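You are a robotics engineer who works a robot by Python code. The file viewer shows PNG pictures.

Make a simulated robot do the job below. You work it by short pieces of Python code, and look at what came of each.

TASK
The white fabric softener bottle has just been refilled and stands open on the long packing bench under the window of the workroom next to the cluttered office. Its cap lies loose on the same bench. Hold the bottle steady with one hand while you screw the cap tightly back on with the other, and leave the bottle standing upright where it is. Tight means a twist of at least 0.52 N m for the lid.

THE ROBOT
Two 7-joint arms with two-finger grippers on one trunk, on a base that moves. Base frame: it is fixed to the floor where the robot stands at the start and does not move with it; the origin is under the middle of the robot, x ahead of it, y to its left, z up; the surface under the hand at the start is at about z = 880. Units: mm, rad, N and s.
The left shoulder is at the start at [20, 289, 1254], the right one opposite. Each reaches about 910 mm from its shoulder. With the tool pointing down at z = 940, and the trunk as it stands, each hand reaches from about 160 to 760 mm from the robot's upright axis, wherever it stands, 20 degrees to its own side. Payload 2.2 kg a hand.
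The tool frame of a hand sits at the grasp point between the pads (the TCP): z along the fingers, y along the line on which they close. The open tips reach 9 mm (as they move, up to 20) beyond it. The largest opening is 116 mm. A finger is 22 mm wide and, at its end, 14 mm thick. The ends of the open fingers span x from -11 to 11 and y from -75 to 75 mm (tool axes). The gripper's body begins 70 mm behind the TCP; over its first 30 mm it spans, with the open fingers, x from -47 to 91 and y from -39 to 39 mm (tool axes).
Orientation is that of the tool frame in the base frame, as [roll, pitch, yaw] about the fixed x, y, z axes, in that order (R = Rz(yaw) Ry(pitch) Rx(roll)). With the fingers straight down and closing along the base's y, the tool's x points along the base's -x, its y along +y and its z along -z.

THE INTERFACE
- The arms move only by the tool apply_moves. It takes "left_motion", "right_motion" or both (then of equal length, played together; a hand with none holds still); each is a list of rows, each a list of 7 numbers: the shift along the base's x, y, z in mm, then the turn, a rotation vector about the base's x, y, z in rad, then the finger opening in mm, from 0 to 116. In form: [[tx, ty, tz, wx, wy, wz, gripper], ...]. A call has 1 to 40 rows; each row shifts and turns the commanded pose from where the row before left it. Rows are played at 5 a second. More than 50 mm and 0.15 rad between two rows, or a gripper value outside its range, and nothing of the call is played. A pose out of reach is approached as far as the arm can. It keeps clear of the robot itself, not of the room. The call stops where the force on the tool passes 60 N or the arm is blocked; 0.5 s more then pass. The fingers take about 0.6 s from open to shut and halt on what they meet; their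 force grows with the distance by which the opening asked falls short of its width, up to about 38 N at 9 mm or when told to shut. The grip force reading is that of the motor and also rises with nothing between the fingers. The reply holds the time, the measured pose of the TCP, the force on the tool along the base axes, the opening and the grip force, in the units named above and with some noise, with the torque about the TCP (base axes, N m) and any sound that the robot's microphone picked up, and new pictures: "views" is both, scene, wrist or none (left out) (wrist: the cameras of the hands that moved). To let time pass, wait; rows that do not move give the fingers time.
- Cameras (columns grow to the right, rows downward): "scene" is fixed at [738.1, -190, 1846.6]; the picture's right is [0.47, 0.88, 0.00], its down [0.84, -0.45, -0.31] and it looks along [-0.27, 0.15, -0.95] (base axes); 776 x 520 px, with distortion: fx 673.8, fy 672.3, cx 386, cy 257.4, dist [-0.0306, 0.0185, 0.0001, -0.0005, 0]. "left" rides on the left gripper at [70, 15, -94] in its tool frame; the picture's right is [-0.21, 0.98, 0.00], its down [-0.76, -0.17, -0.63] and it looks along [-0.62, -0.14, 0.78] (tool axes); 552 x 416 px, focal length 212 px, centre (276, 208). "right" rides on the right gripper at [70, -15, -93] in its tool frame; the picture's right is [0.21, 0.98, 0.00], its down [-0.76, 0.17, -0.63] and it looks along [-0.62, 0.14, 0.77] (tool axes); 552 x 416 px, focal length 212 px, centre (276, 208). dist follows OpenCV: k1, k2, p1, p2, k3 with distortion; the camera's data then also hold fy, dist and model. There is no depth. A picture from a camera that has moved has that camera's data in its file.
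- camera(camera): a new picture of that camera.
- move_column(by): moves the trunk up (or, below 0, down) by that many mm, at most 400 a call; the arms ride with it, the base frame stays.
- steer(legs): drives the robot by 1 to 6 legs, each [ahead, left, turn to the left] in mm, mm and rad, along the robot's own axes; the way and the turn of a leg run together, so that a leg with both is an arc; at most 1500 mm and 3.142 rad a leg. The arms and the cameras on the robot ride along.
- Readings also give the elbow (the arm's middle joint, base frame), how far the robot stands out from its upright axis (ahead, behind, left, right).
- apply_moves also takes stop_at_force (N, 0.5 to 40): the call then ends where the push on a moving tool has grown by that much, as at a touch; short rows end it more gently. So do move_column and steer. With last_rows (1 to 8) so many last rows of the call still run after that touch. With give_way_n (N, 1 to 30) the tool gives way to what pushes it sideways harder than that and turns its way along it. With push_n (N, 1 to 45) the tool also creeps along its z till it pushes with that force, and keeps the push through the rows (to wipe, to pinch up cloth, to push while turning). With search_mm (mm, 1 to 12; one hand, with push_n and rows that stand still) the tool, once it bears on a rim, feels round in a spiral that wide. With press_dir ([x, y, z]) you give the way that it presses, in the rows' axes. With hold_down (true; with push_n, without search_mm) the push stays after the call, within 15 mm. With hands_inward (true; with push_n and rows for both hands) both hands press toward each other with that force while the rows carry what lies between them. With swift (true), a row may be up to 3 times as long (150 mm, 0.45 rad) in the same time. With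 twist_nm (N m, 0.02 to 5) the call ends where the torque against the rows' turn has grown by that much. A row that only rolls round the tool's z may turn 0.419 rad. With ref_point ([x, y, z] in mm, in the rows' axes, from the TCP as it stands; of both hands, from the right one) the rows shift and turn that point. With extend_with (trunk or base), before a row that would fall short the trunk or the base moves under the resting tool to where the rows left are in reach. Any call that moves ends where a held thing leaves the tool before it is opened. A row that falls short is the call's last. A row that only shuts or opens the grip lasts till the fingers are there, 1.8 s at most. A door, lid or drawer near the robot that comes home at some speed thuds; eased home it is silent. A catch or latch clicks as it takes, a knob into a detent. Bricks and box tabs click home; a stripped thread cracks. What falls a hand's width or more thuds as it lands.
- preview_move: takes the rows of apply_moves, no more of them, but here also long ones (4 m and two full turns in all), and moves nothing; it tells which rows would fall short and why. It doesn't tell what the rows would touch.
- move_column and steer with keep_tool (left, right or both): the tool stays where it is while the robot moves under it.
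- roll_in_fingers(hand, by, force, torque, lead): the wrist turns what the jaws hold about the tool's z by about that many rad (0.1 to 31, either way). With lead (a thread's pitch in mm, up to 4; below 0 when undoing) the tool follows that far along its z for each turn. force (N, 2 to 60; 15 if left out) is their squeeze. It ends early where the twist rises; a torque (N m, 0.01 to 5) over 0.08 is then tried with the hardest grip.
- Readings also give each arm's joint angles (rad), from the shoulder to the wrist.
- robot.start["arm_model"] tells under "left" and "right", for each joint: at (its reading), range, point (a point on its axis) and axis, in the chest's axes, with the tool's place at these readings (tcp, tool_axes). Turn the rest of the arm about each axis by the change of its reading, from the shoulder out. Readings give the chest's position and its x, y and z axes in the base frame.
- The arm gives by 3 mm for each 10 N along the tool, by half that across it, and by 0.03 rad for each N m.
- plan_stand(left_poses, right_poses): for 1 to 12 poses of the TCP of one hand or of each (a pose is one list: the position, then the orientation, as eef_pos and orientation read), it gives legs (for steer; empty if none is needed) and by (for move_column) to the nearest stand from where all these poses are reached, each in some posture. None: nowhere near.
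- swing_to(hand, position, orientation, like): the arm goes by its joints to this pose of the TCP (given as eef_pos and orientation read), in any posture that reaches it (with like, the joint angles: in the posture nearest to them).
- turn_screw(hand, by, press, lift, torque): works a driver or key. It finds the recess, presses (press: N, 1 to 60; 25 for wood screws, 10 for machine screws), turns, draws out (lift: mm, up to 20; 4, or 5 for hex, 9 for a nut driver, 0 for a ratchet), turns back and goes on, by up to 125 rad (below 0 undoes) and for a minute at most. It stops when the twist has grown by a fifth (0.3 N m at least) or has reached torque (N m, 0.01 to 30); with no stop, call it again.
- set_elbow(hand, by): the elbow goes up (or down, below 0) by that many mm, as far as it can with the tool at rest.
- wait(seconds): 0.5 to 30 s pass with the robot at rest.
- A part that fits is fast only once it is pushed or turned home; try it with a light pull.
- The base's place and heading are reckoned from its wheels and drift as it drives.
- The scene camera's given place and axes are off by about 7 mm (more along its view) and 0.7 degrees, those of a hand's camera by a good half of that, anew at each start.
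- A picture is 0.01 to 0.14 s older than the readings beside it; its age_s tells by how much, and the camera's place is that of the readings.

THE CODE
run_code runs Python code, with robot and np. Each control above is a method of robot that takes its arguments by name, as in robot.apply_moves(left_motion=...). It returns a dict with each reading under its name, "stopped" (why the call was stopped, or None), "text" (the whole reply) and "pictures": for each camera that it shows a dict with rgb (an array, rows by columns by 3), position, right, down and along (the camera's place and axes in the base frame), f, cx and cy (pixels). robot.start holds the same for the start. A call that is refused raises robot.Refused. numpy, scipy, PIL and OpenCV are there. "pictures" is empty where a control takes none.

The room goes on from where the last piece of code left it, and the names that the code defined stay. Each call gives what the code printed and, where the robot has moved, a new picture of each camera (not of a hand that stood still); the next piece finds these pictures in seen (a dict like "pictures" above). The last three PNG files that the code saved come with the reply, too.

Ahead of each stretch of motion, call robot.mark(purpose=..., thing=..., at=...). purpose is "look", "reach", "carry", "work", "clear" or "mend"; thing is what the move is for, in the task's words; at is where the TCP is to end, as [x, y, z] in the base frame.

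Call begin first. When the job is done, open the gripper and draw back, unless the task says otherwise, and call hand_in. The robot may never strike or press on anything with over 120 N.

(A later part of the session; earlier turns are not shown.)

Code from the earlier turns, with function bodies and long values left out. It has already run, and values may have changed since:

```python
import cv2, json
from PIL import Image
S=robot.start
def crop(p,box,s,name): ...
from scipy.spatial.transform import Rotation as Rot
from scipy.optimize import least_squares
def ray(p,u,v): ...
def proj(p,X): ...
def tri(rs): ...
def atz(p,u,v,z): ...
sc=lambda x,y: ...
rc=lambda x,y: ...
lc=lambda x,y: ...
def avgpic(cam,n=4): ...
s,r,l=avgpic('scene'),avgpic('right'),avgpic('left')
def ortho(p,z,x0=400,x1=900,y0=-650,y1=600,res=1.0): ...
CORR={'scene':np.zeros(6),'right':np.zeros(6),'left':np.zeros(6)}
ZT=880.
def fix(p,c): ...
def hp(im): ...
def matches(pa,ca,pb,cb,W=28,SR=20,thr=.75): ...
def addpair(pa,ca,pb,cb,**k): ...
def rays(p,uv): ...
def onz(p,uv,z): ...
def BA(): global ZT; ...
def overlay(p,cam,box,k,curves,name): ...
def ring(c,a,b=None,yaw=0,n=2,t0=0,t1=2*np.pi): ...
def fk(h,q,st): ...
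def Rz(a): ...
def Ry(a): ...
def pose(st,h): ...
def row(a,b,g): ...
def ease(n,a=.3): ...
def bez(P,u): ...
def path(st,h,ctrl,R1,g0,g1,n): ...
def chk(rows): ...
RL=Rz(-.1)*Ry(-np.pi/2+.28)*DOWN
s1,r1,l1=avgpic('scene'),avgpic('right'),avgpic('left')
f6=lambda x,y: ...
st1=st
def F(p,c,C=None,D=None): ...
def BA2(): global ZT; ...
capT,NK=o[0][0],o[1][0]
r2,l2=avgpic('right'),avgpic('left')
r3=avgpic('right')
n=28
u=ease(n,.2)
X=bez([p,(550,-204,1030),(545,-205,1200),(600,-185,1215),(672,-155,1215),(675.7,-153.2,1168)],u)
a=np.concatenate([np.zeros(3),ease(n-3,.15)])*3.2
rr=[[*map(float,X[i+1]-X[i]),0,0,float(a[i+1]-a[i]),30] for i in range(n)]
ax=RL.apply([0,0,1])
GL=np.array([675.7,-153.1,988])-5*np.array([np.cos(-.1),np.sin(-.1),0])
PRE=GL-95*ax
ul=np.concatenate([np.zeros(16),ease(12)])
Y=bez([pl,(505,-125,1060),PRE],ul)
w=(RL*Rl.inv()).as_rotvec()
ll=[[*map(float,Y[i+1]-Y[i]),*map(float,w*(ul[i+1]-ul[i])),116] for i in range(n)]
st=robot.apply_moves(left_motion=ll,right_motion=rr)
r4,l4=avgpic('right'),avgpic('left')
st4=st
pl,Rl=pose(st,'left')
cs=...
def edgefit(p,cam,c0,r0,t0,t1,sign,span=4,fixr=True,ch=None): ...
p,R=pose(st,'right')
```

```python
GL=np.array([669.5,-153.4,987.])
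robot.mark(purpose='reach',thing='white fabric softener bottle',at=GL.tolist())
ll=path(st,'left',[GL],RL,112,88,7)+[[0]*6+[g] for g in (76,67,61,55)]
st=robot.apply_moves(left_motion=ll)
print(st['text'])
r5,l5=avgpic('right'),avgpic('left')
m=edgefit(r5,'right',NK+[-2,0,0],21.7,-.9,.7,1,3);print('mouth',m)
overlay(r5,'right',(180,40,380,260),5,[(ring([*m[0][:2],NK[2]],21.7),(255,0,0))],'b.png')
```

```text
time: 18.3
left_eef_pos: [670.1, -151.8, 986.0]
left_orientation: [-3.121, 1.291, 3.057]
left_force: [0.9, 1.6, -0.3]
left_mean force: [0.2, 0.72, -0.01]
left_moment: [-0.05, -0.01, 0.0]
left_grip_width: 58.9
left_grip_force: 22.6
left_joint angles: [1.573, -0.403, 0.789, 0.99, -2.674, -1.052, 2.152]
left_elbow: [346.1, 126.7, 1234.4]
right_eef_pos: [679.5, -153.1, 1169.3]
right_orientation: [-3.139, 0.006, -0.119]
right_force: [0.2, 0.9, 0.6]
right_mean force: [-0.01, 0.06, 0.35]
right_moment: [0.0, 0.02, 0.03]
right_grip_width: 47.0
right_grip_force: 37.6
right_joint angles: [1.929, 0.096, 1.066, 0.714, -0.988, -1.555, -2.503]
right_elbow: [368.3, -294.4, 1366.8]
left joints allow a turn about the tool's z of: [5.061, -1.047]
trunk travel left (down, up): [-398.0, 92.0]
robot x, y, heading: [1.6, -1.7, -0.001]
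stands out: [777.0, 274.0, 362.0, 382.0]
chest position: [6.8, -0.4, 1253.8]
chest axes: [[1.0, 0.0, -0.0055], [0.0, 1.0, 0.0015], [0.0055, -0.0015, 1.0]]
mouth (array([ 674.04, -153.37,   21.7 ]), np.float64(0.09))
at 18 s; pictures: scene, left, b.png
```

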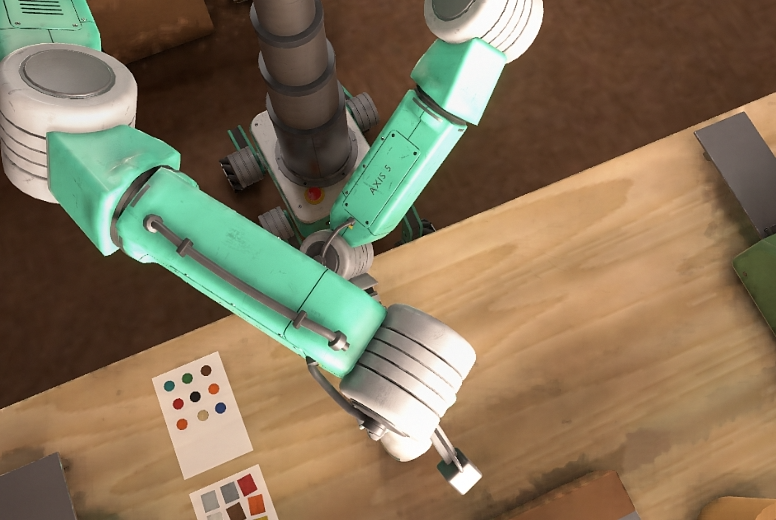

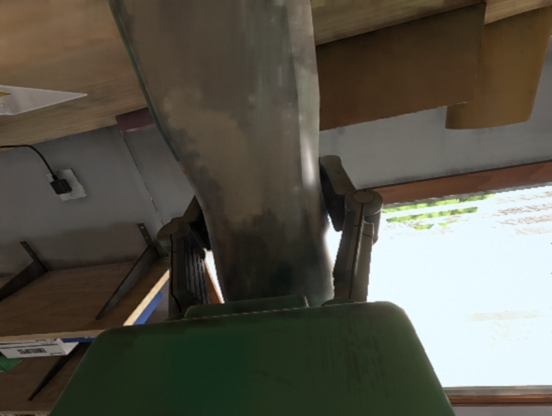

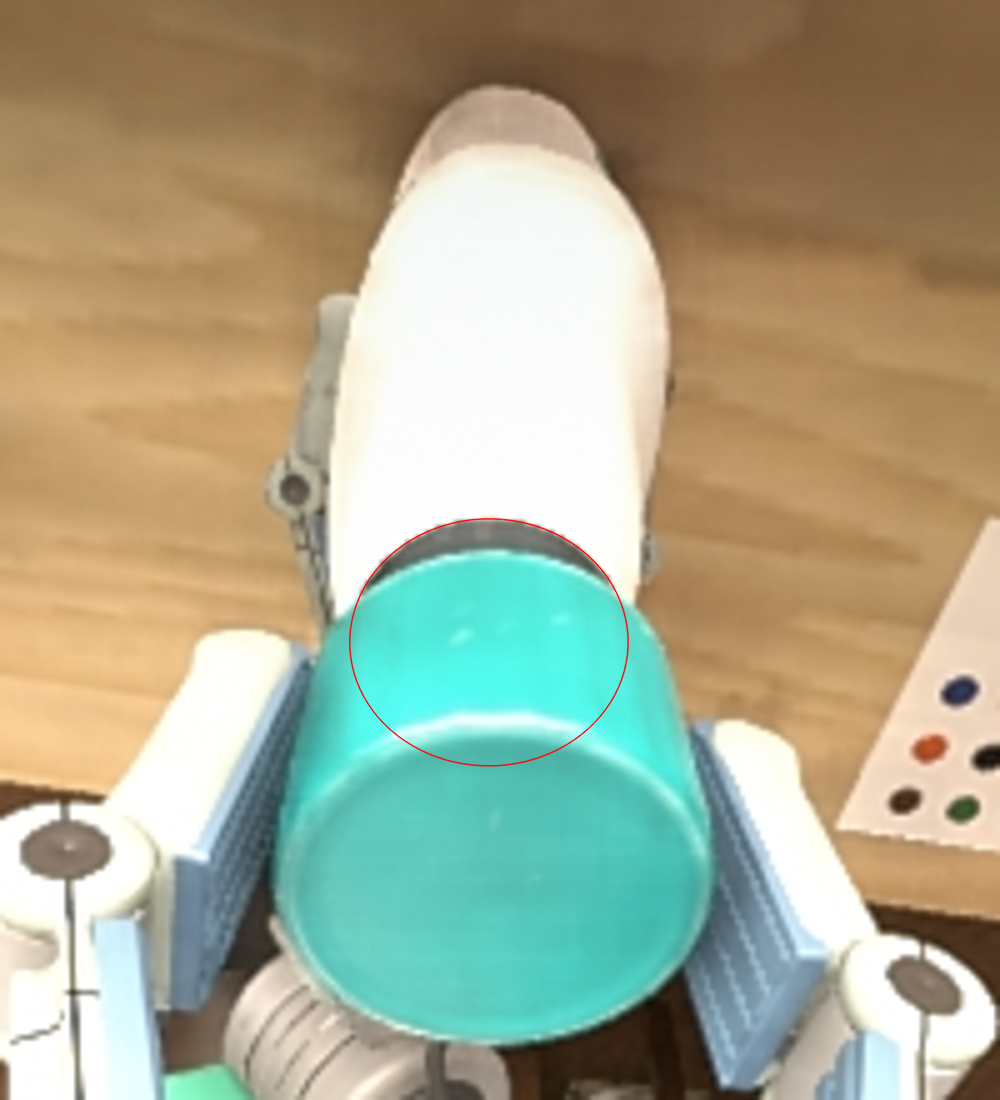

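```python
for pic,t in ((r,S),(r1,st1),(r4,st4),(r5,st)):
    p,R=pose(t,'right');print(R.inv().apply(pic['position']-p),R.inv().apply(pic['along']))
p,R=pose(st,'right');q=fix(r5,CORR['right'])
print('r2 centre',edgefit(r2,'right',[575.2,-192.3,ZT],23.9,np.pi-.8,np.pi+.6,1,2.5,ch=0), r2['position'],r3['position'])
print('cap bottom',edgefit(r5,'right',p+[0,0,-24.6],23.9,-.5,.5,-1,2.5,ch=1))
cs=[(ring(p+R.apply([0,0,d]),23.9),(255,0,0)) for d in (24.6,-8.0)]
overlay(r5,'right',(220,130,340,260),8,cs,'b.png')
```

```text
[ 69.5792 -15.02   -94.2621] [-0.62    0.1309  0.7736]
[ 69.1095 -15.0383 -93.8434] [-0.6173  0.1358  0.775 ]
[ 69.2811 -15.0365 -92.8787] [-0.6171  0.1347  0.7753]
[ 69.1818 -15.0247 -92.8781] [-0.6172  0.1348  0.7752]
r2 centre (array([ 575.33, -192.82,   23.9 ]), np.float64(0.62)) [ 505.7 -195.5  998. ] [ 505.3 -195.5  998.2]
cap bottom (array([ 680.5 , -153.06,   23.9 ]), np.float64(0.1))
at 18 s; pictures: b.png
```

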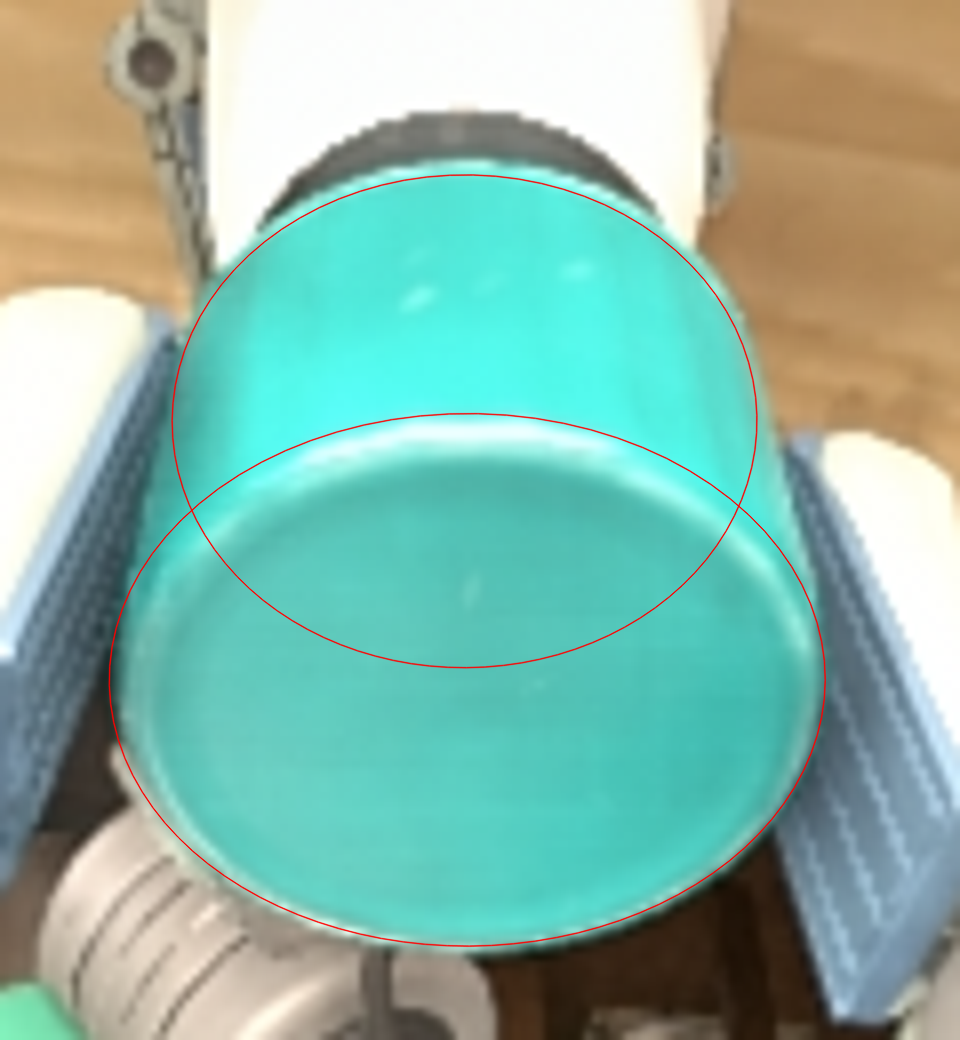

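```python
p,R=pose(st,'right');yaw=st['right_orientation'][2]
RV=Rot.from_euler('xyz',[np.pi,0,yaw])
robot.mark(purpose='carry',thing='cap',at=[673.9,-153.3,1125])
rr=path(st,'right',[(673.9,-153.3,1158),(673.9,-153.3,1145)],RV,30,30,5)+[[0,0,-3,0,0,0,30]]*12
st=robot.apply_moves(right_motion=rr,stop_at_force=4)
print(st['text'])
r6=avgpic('right');p,R=pose(st,'right')
overlay(r6,'right',(180,40,380,260),5,[(ring(p+R.apply([0,0,d]),23.9),(255,0,0)) for d in (24.6,-8.0)],'b.png')
```

```text
time: 19.2
left_eef_pos: [670.1, -151.8, 986.0]
left_orientation: [-3.119, 1.291, 3.057]
left_force: [0.2, 0.9, -0.1]
left_moment: [0.04, -0.04, 0.01]
left_grip_width: 58.9
left_grip_force: 22.2
left_joint angles: [1.573, -0.403, 0.791, 0.99, -2.672, -1.051, 2.152]
left_elbow: [346.1, 126.7, 1234.4]
right_eef_pos: [678.4, -152.1, 1168.8]
right_orientation: [-3.137, 0.005, -0.118]
right_force: [-0.2, 0.1, 0.0]
right_moment: [-0.02, -0.03, 0.03]
right_grip_width: 47.0
right_grip_force: 37.8
right_joint angles: [1.932, 0.099, 1.063, 0.723, -0.986, -1.552, -2.499]
right_elbow: [364.9, -298.0, 1368.2]
right joints allow a turn about the tool's z of: [5.76, -0.524]
trunk travel left (down, up): [-398.0, 92.0]
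robot x, y, heading: [1.5, -1.7, -0.001]
stands out: [776.0, 274.0, 362.0, 383.0]
chest position: [6.6, -0.3, 1253.8]
chest axes: [[1.0, 0.0, -0.0054], [0.0, 1.0, 0.0013], [0.0054, -0.0013, 1.0]]
stopped in row 2 (right hand): the force on the tool changed by as much as was asked; the commanded pose now lies on the row's line, as far along as the tool got
at 19 s; pictures: scene, b.png
```

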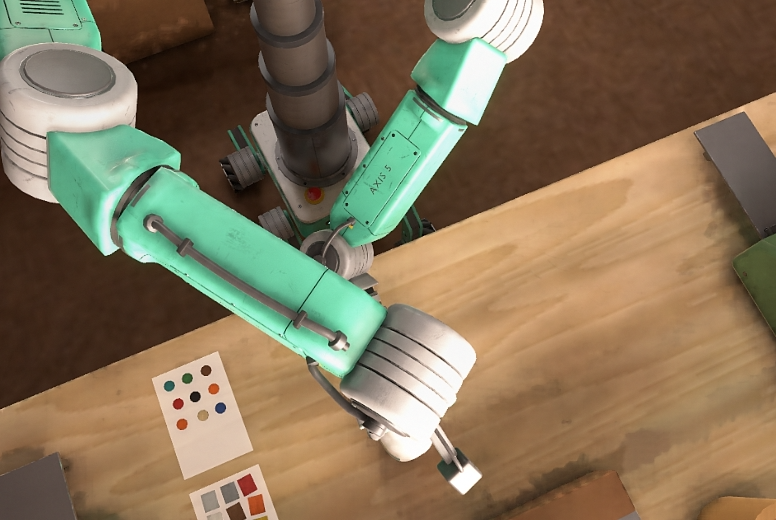

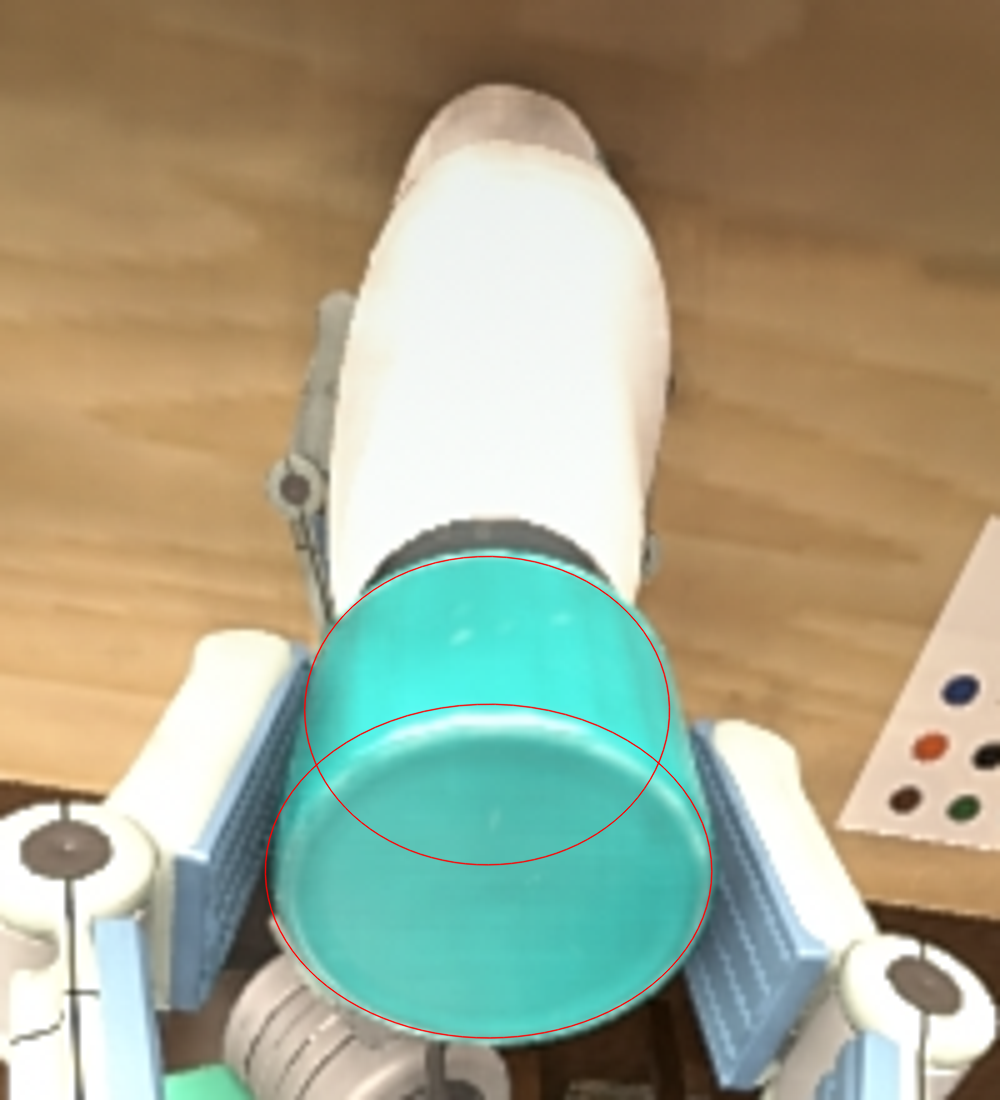

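```python
print('mouth',edgefit(r6,'right',NK+[-2,0,0],21.6,-.9,.7,1,3))
rr=path(st,'right',[(673.9,-153.1,1158),(673.9,-153.1,1144)],RV,30,30,4)
st=robot.apply_moves(right_motion=rr)
def show(st):print({k:st[k] for k in st if k.split('_')[-1] in('pos','orientation','force','mean force','moment','width')},st['stopped'])
show(st)
r7=avgpic('right');p,R=pose(st,'right')
overlay(r7,'right',(180,40,380,260),5,[(ring(p+R.apply([0,0,d]),23.9),(255,0,0)) for d in (24.6,-8.0)],'b.png')
```

```text
mouth (array([ 673.2, -152.8,   21.6]), np.float64(0.13))
{'left_eef_pos': [669.1, -151.7, 986.9], 'left_orientation': [-3.129, 1.292, 3.051], 'left_force': [1.1, -0.1, -0.4], 'left_moment': [0.04, 0.05, 0.06], 'left_grip_width': 58.9, 'left_grip_force': 22.9, 'right_eef_pos': [674.2, -154.5, 1154.2], 'right_orientation': [-3.138, -0.019, -0.122], 'right_force': [2.6, 1.3, 19.9], 'right_moment': [-0.07, -0.23, -0.12], 'right_grip_width': 46.9, 'right_grip_force': 37.3} None
at 20 s; pictures: scene, right, b.png
```

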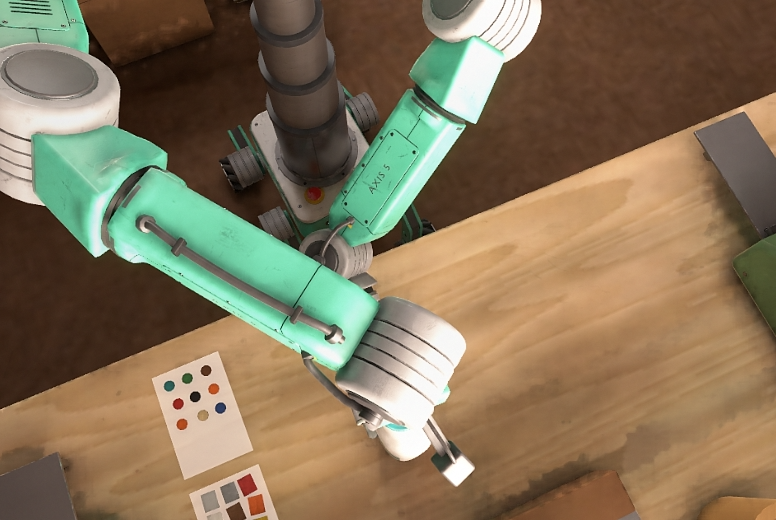

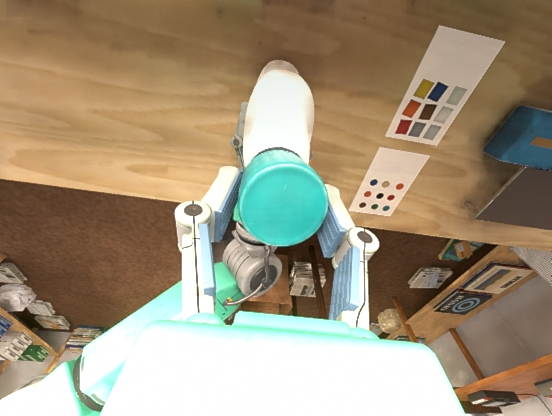

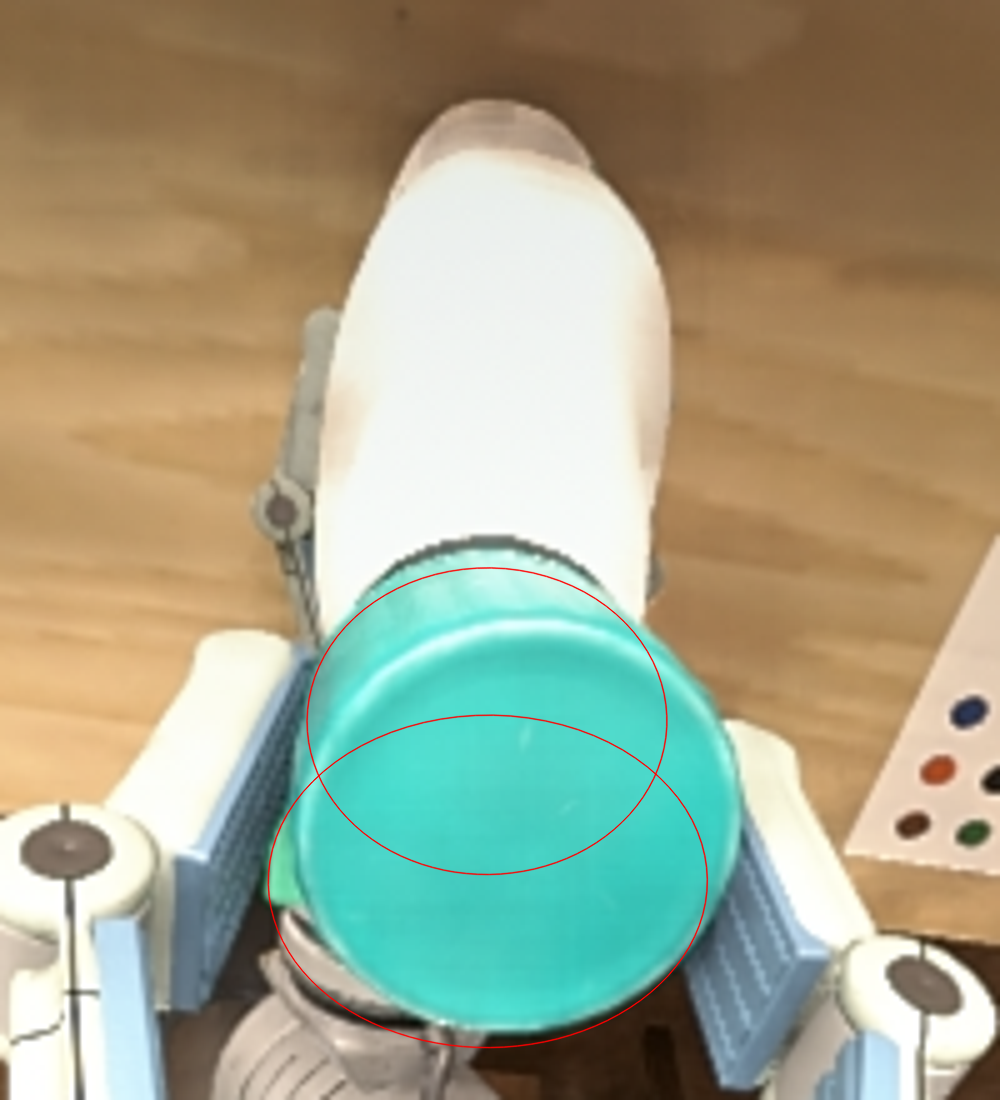

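```python
print(st['text'])
s7,l7=avgpic('scene'),avgpic('left')
def cropg(p,box,k,name,g=1,rot=False):
    a=(255*(p['rgb']/255.)**g).astype(np.uint8);im=Image.fromarray(a).crop(box);im=im.resize((im.width*k,im.height*k),Image.BICUBIC)
    (im.rotate(180) if rot else im).save(name)
cropg(l4,(250,200,360,315),9,'a.png',.6,True);cropg(l1,(120,90,240,210),8,'b.png',.6,True);cropg(s7,(330,370,490,500),6,'c.png')
```

```text
time: 20.3
left_eef_pos: [669.1, -151.7, 986.9]
left_orientation: [-3.129, 1.292, 3.051]
left_force: [1.1, -0.1, -0.4]
left_moment: [0.04, 0.05, 0.06]
left_grip_width: 58.9
left_grip_force: 22.9
left_joint angles: [1.566, -0.407, 0.789, 0.977, -2.669, -1.047, 2.145]
left_elbow: [343.3, 123.9, 1230.9]
right_eef_pos: [674.2, -154.5, 1154.2]
right_orientation: [-3.138, -0.019, -0.122]
right_force: [2.6, 1.3, 19.9]
right_moment: [-0.07, -0.23, -0.12]
right_grip_width: 46.9
right_grip_force: 37.3
right_joint angles: [1.936, 0.129, 1.045, 0.808, -0.998, -1.487, -2.457]
right_elbow: [365.8, -307.8, 1370.9]
right joints allow a turn about the tool's z of: [5.76, -0.524]
trunk travel left (down, up): [-398.0, 92.0]
robot x, y, heading: [1.7, -1.7, -0.001]
stands out: [770.0, 274.0, 363.0, 394.0]
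chest position: [4.3, -0.5, 1253.6]
chest axes: [[1.0, 0.0, -0.0035], [0.0, 1.0, 0.001], [0.0035, -0.001, 1.0]]
at 20 s; pictures: a.png, b.png, c.png
```

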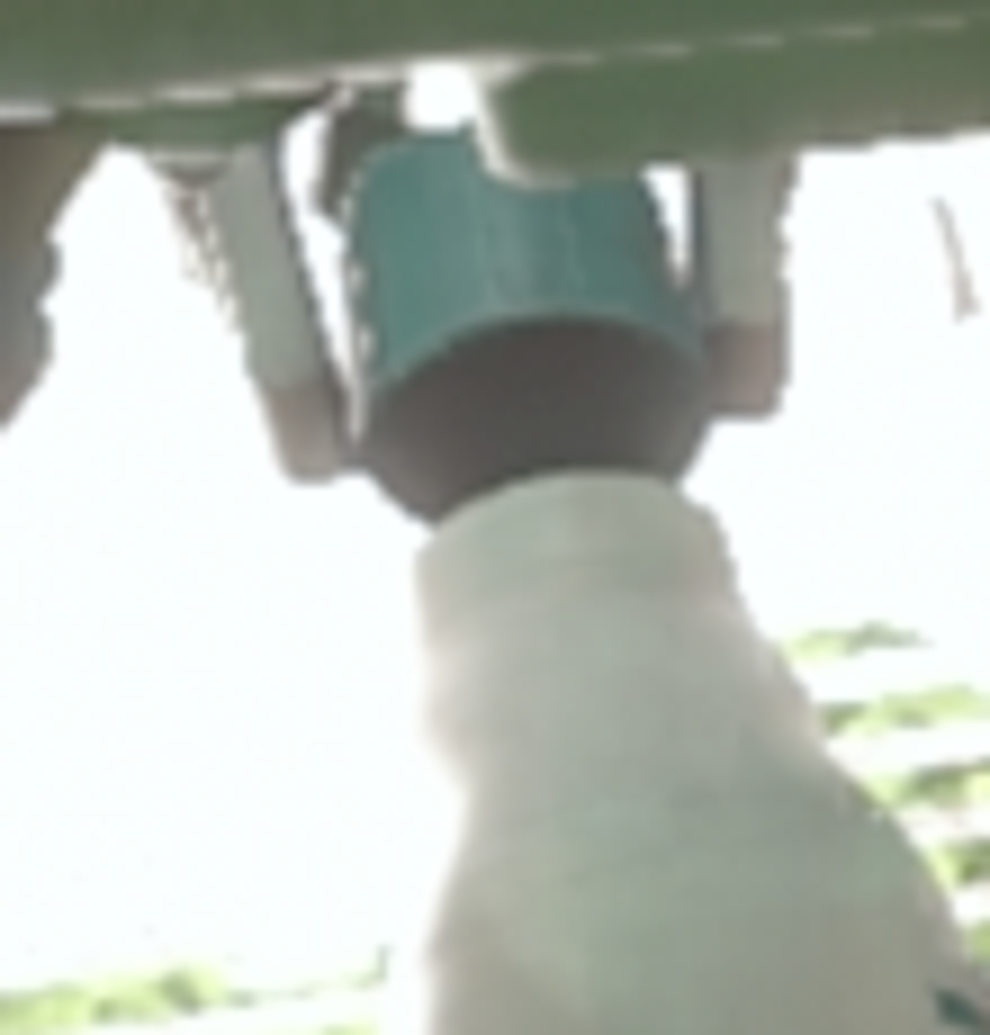

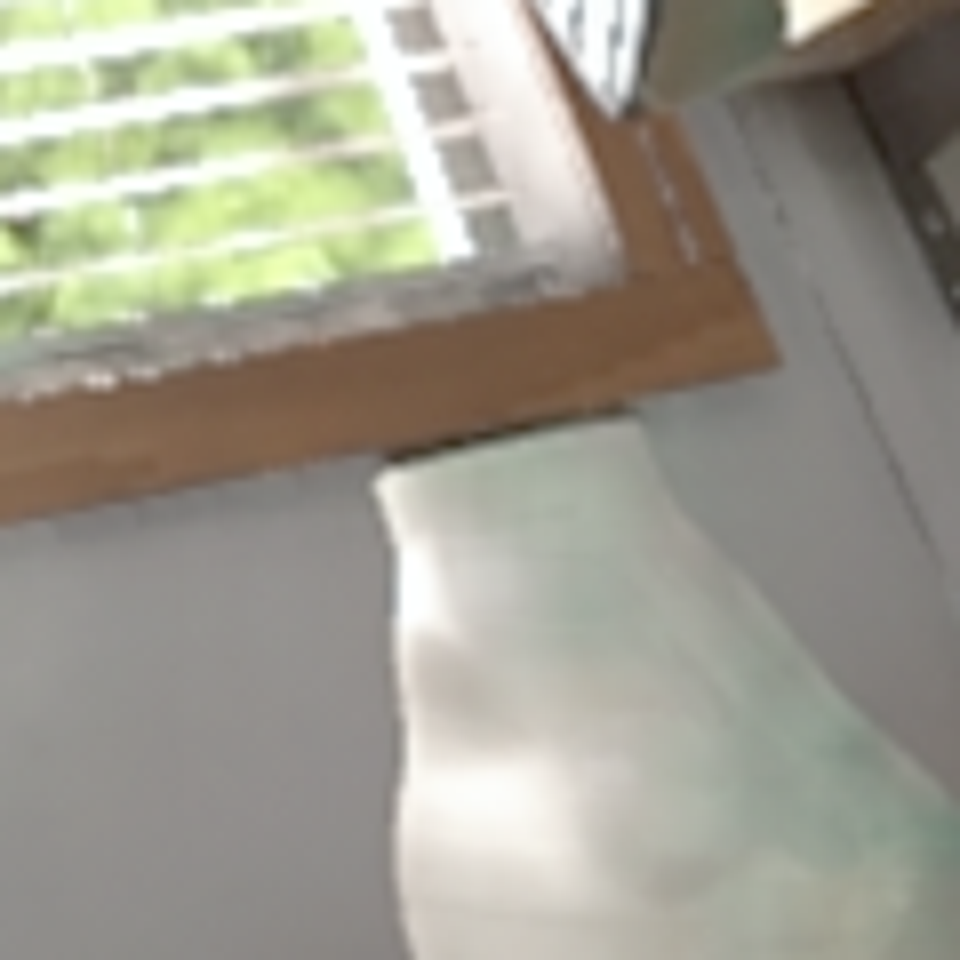

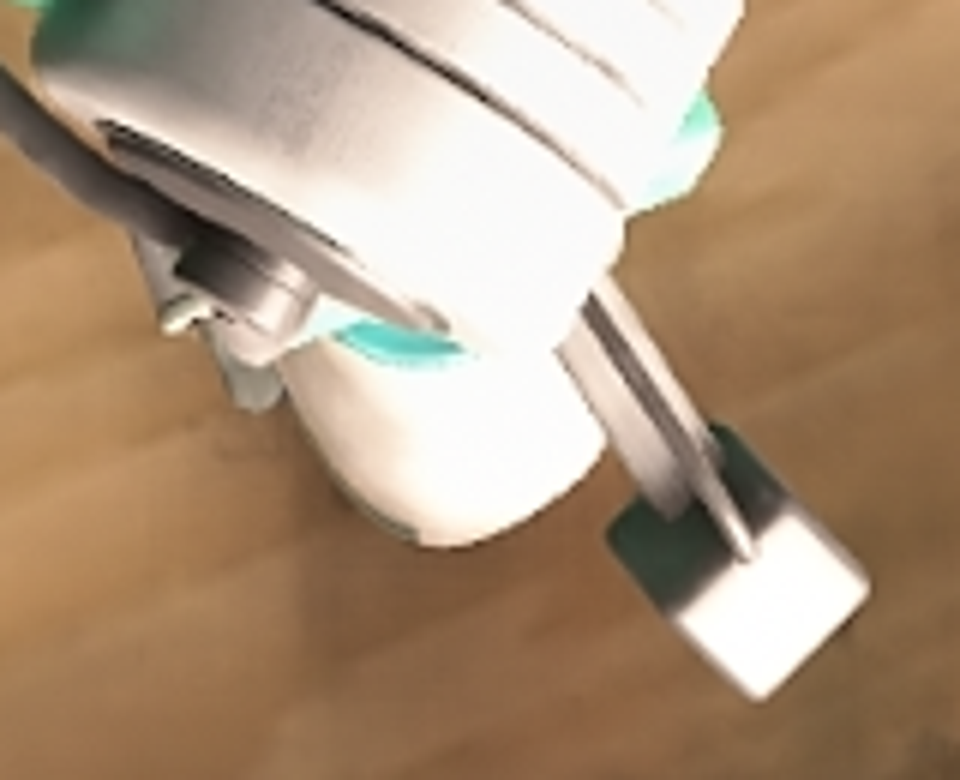

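```python
from scipy.spatial import ConvexHull
def outline(p,c=(279,200),n=90):
    im=p['rgb'].astype(np.float32);t=(im[...,1]-im[...,0])/(im[...,1]+im[...,0]+20)
    E=[];ok=[]
    for a in np.arange(n)*2*np.pi/n:
        rs=np.arange(25,62,.1);u=(c[0]+rs*np.cos(a)).astype(np.float32);v=(c[1]+rs*np.sin(a)).astype(np.float32)
        col=cv2.remap(im,u[None],v[None],cv2.INTER_LINEAR)[0]
        d=col[:,1]-col[:,0]-1.5*np.maximum(0,col[:,2]-col[:,1]);val=d/(col[:,1]+15)
        idx=np.where(val>.15)[0]
        if not len(idx): continue
        i=idx[-1];inner=d[max(0,i-30)];outer=d[min(len(d)-1,i+25)]
        j=max(0,i-30)+np.argmax(d[max(0,i-30):]<(inner+outer)/2)
        E.append((u[j],v[j]))
    return np.array(E)
def capmodel(sh):
    rb,rt,H,fr=sh;t=np.linspace(0,2*np.pi,120,endpoint=False)
    prof=[(rb,0)]+[(rt-fr+fr*np.cos(a),H-fr+fr*np.sin(a)) for a in np.linspace(0,np.pi/2,5)]
    return np.concatenate([np.c_[q*np.cos(t),q*np.sin(t),np.full(120,z)] for q,z in prof])
def sil(q,X,E):
    h=ConvexHull(proj(q,X));return (E@h.equations[:,:2].T+h.equations[:,2]).max(1)
E5,E2,E1,E7=outline(r5),outline(r2),None,outline(r7)
q5,q2,q7=[fix(x,CORR['right']) for x in (r5,r2,r7)]
f=least_squares(lambda x:np.r_[sil(q2,capmodel([*x[2:5],2])+[x[0],x[1],ZT],E2),(x[4]-33.3)/1],[575,-192,24,23.5,33],loss='cauchy',f_scale=.3);print('on table',f.x,np.median(abs(f.fun)))
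SH=[*f.x[2:5],2]
def fitcap(q,E,x0,SH=SH):
    f=least_squares(lambda x:sil(q,Rot.from_rotvec([x[3],x[4],0]).apply(capmodel(SH))+x[:3],E),x0,loss='cauchy',f_scale=.4,x_scale=[1,1,1,.03,.03]);return f.x,np.median(abs(f.fun))
print('r5',fitcap(q5,E5,[680,-153,1145,0,0]))
x7=fitcap(q7,E7,[673,-154,1135,0,.35]);print('r7',x7)
def drawfit(p,E,x,name,box=(220,130,345,260),k=8):
    q=fix(p,CORR['right']);Rc=Rot.from_rotvec([x[3],x[4],0])
    overlay(p,'right',box,k,[(Rc.apply(ring([0,0,z],a))+x[:3],(255,0,0)) for a,z in ((SH[0],0),(SH[1]-.6,SH[2]-.6),(.5,SH[2]))],name)
    im=np.array(Image.open(name))
    for e in E: cv2.circle(im,tuple(int(t) for t in (e+.5-box[:2])*k),2,(0,0,255),-1)
    Image.fromarray(im).save(name)
drawfit(r7,E7,x7[0],'a.png');drawfit(r2,E2,[*f.x[:2],ZT,0,0],'b.png')
print('mouth',edgefit(r7,'right',NK+[-2,0,0],21.6,-.7,.5,1,2))
```

```text
on table [ 562.4543 -193.1547   11.5306   19.6041   48.3392] 0.3313669377819224
r5 (array([ 693.8632, -154.6148, 1147.3829,   -0.0843,    0.0723]), np.float64(0.7006413679349421))
r7 (array([ 683.008 , -167.062 , 1140.0927,   -0.3375,    0.3994]), np.float64(0.6226400816449882))
mouth (array([ 674.85, -154.24,   21.6 ]), np.float64(0.12))
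at 20 s; pictures: a.png, b.png
```

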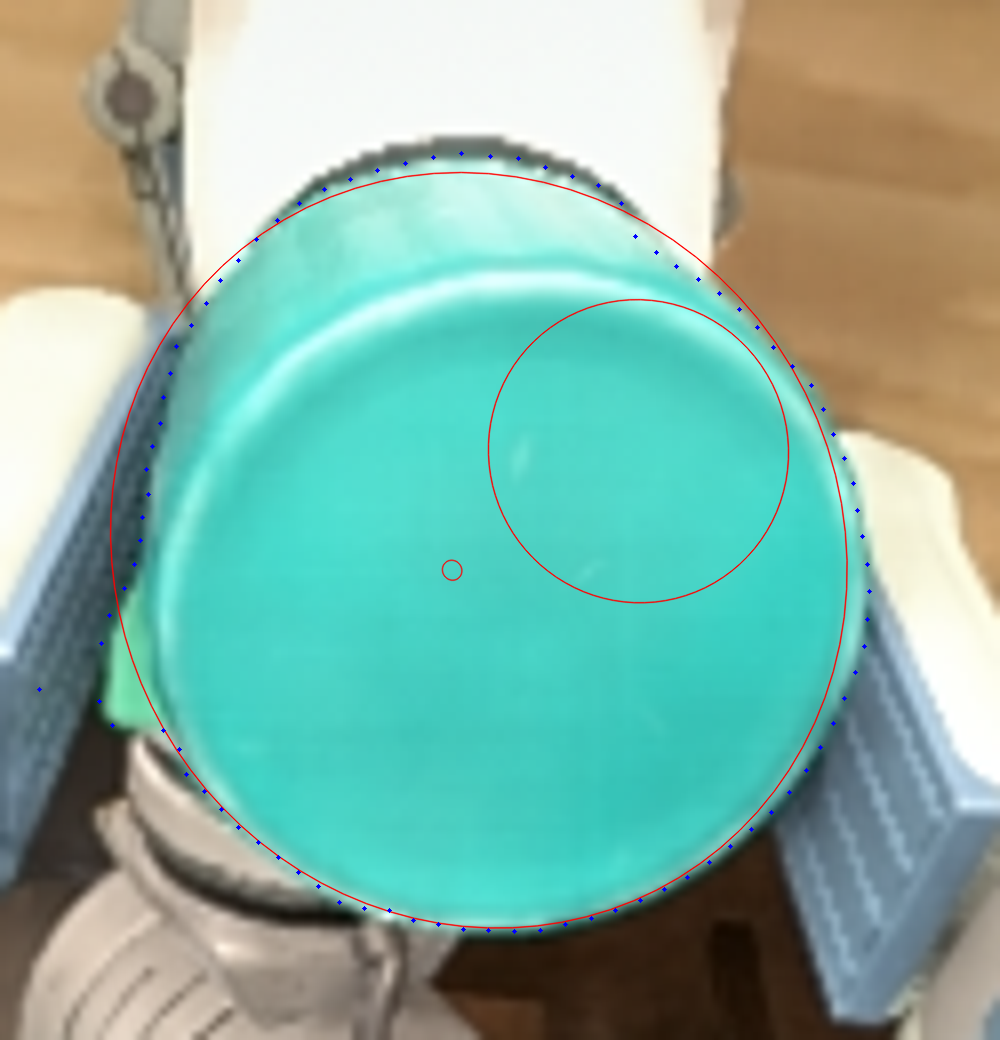

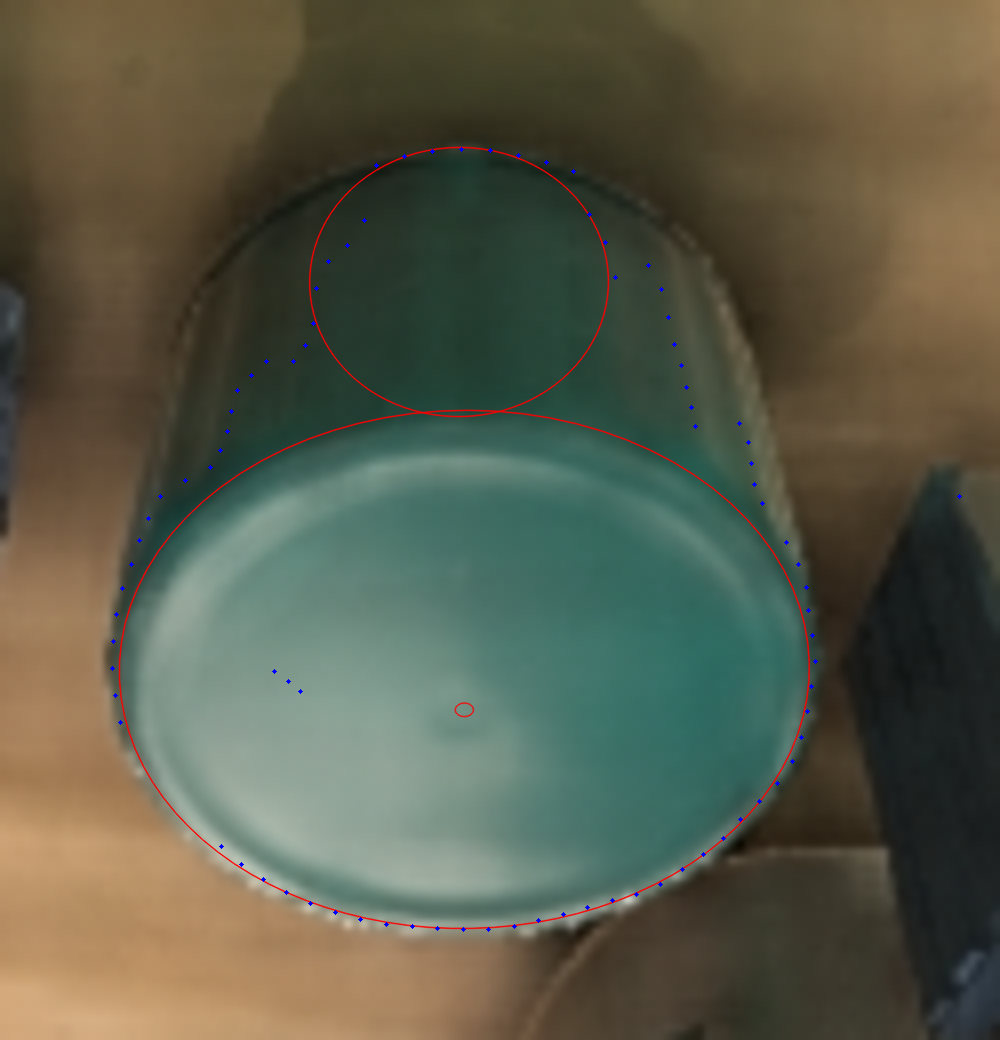

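```python
g8=lambda L:np.array(L)/8+[220-.44,130-.44]
E2=g8([(460,146),(380,155),(300,188),(240,232),(195,285),(174,340),(150,440),(128,540),(108,650),(118,735),(160,805),(240,880),(350,925),(460,937),(570,925),(660,888),(740,835),(795,765),(819,670),(805,570),(778,460),(752,350),(715,265),(650,205),(560,160)])
pq=np.array([679.5,-153.1,1169.3])
f=least_squares(lambda x:np.r_[sil(q2,capmodel(x[2:6])+[x[0],x[1],ZT],E2),(x[4]-33.5)/2,(x[5]-2.5)/2],[575,-192,24,23.5,33,2],loss='soft_l1',f_scale=.5);print('on table',f.x,np.median(abs(f.fun)))
SH=list(f.x[2:6])
x5=fitcap(q5,E5,[680,-153,1145,0,0],SH);print('r5',x5)
U=(E7-[220,130])*8;keep=~((U[:,0]<185)&(U[:,1]>570)&(U[:,1]<760))&~((U[:,0]>625)&(U[:,0]<790)&(U[:,1]<360))
x7=fitcap(q7,E7[keep],[673,-154,1135,0,.35],SH);print('r7',x7)
drawfit(r7,E7[keep],x7[0],'a.png');drawfit(r5,E5,x5[0],'b.png')
p,R=pose(st,'right');print('in tool',R.inv().apply(x7[0][:3]-p),R.inv().apply(Rot.from_rotvec([*x7[0][3:],0]).apply([0,0,1])))
```

```text
on table [ 575.1207 -192.4718   24.2501   23.7071   34.867     2.0618] 0.10531059547241739
r5 (array([ 679.2479, -153.0032, 1144.2522,    0.008 ,    0.0617]), np.float64(0.18917066414545047))
r7 (array([ 675.8641, -154.5611, 1131.4508,    0.0618,    0.2642]), np.float64(0.21681637204525828))
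in tool [ 1.2266 -0.0601 22.777 ] [ 0.2847  0.0254 -0.9583]
at 20 s; pictures: a.png, b.png
```

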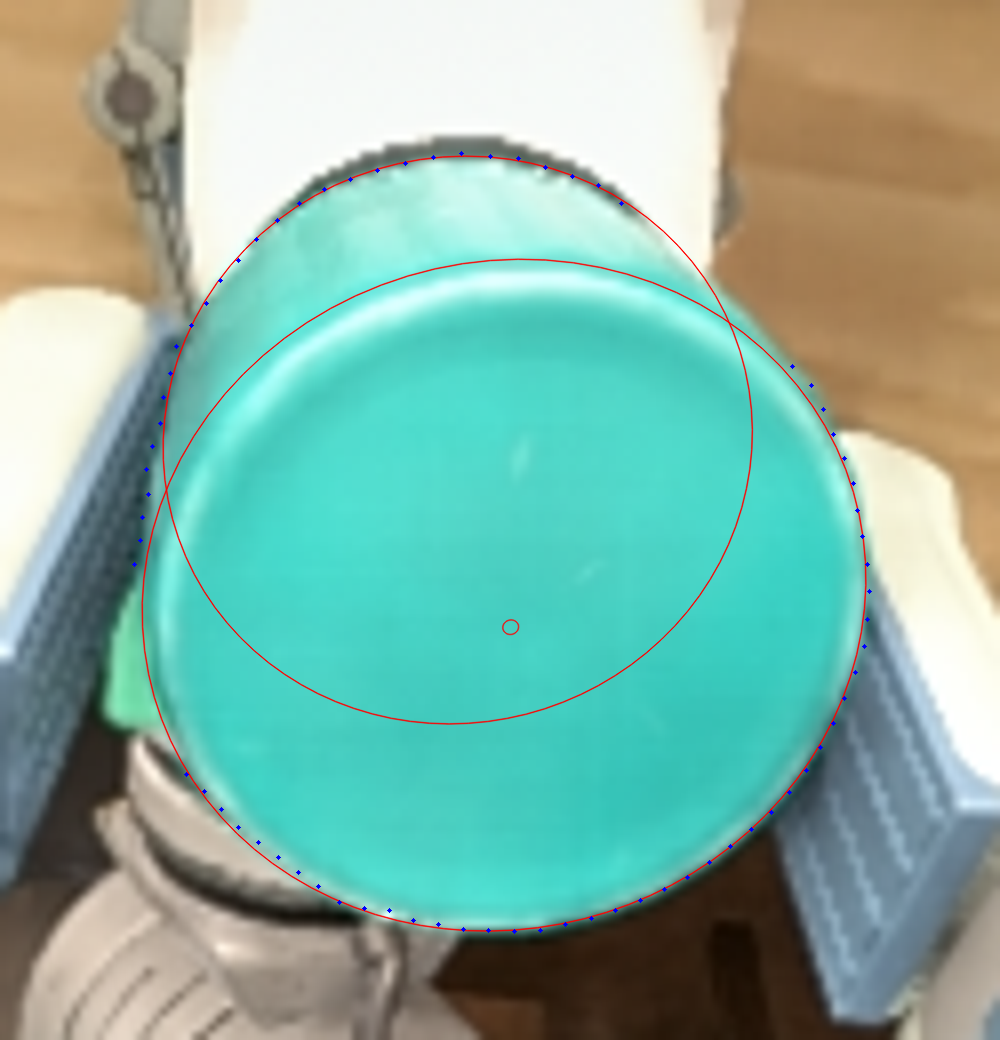

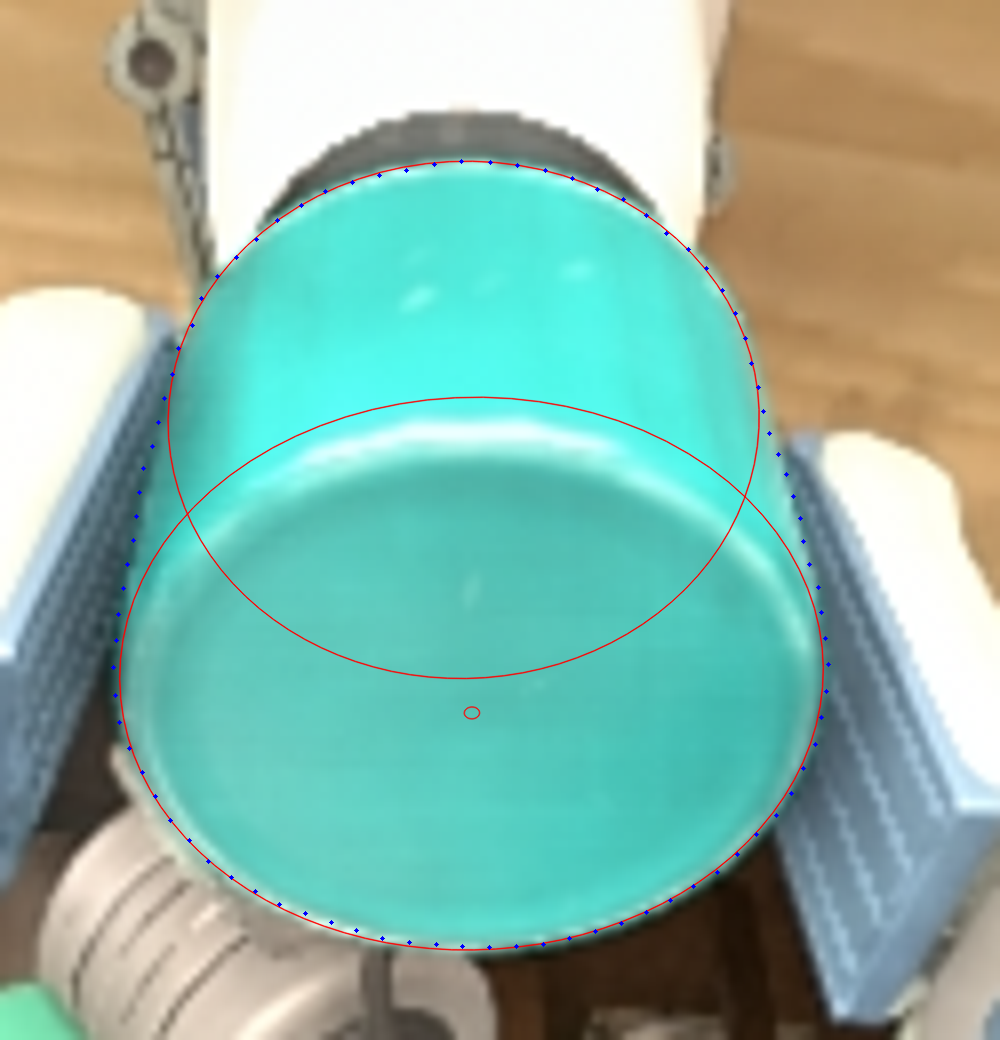

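```python
robot.mark(purpose='mend',thing='cap',at=[674,-153,1158])
st=robot.apply_moves(right_motion=[[0,0,d,0,0,0,30] for d in (3,4,4,3)])
show(st)
r8=avgpic('right');crop(r8,(220,130,345,260),8,'a.png')
print('mouth',edgefit(r8,'right',NK+[-2,0,0],21.6,-.7,.5,1,2))
```

```text
{'left_eef_pos': [669.4, -152.1, 987.0], 'left_orientation': [3.14, 1.291, 3.04], 'left_force': [-2.6, 0.4, 0.6], 'left_moment': [0.15, 0.04, 0.1], 'left_grip_width': 58.9, 'left_grip_force': 22.1, 'right_eef_pos': [674.6, -154.1, 1154.5], 'right_orientation': [3.134, -0.011, -0.117], 'right_force': [1.6, 1.1, -5.6], 'right_moment': [-0.14, -0.2, -0.12], 'right_grip_width': 46.9, 'right_grip_force': 37.6} None
mouth (array([ 673.3 , -153.92,   21.6 ]), np.float64(0.13))
at 21 s; pictures: scene, a.png
```

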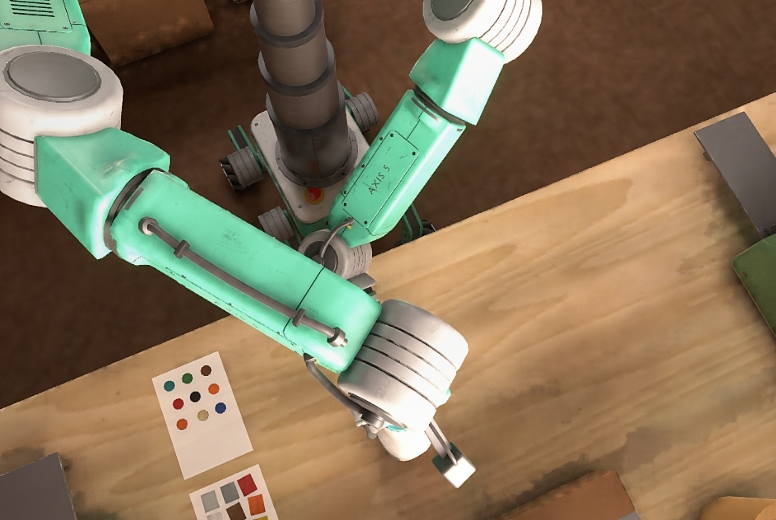

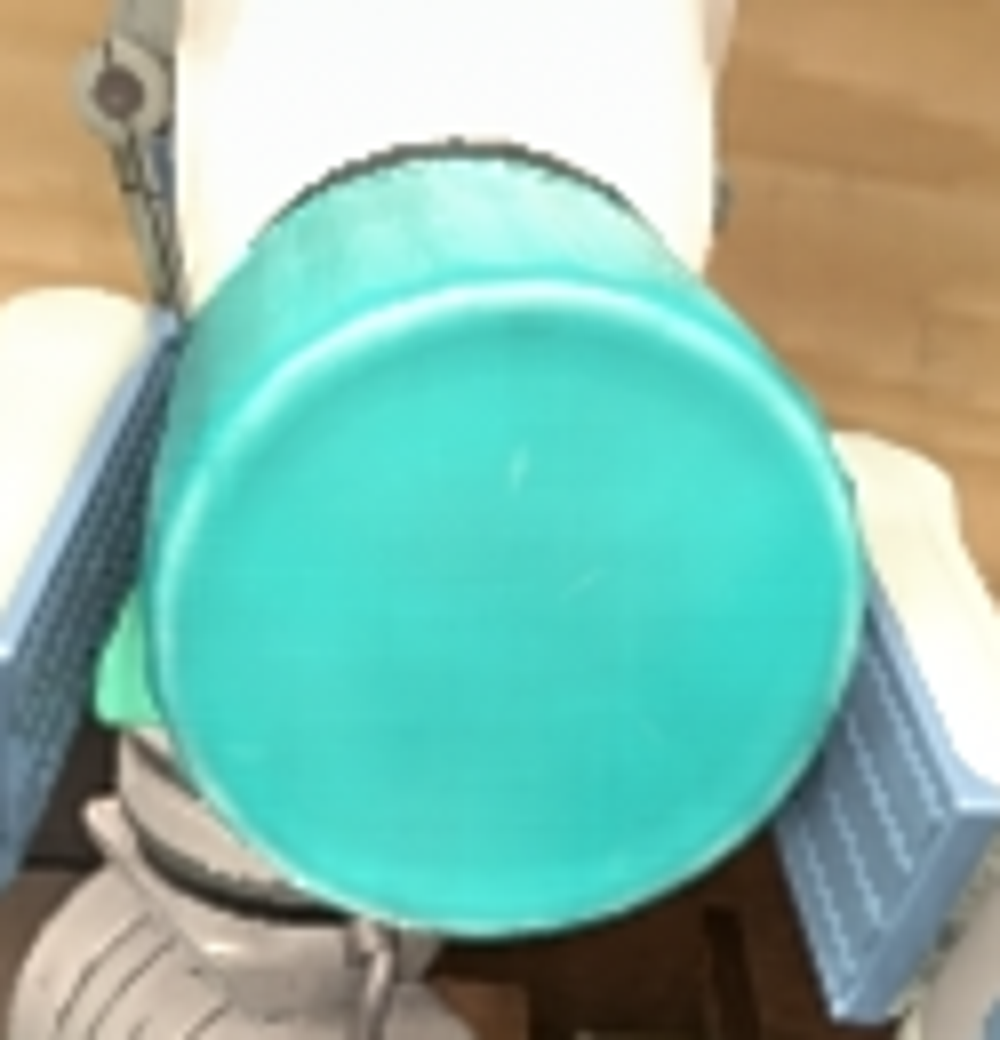

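```python
robot.mark(purpose='mend',thing='cap',at=[672.5,-153.5,1155])
ax_=np.array([.25,.97,0])
st=robot.apply_moves(right_motion=[[0,0,-.6,*map(float,-.03*ax_),30] for _ in range(4)],ref_point=[2,0,-17])
show(st)
r9=avgpic('right');crop(r9,(220,130,345,260),8,'a.png')
```

```text
{'left_eef_pos': [670.1, -152.1, 987.0], 'left_orientation': [-3.132, 1.292, 3.046], 'left_force': [-1.5, 0.5, -0.4], 'left_moment': [0.07, 0.0, 0.01], 'left_grip_width': 58.9, 'left_grip_force': 22.2, 'right_eef_pos': [671.6, -154.2, 1154.1], 'right_orientation': [3.12, -0.125, -0.114], 'right_force': [2.0, -0.1, -0.2], 'right_moment': [0.02, -0.01, -0.03], 'right_grip_width': 46.9, 'right_grip_force': 37.6} None
at 23 s; pictures: scene, right, a.png
```

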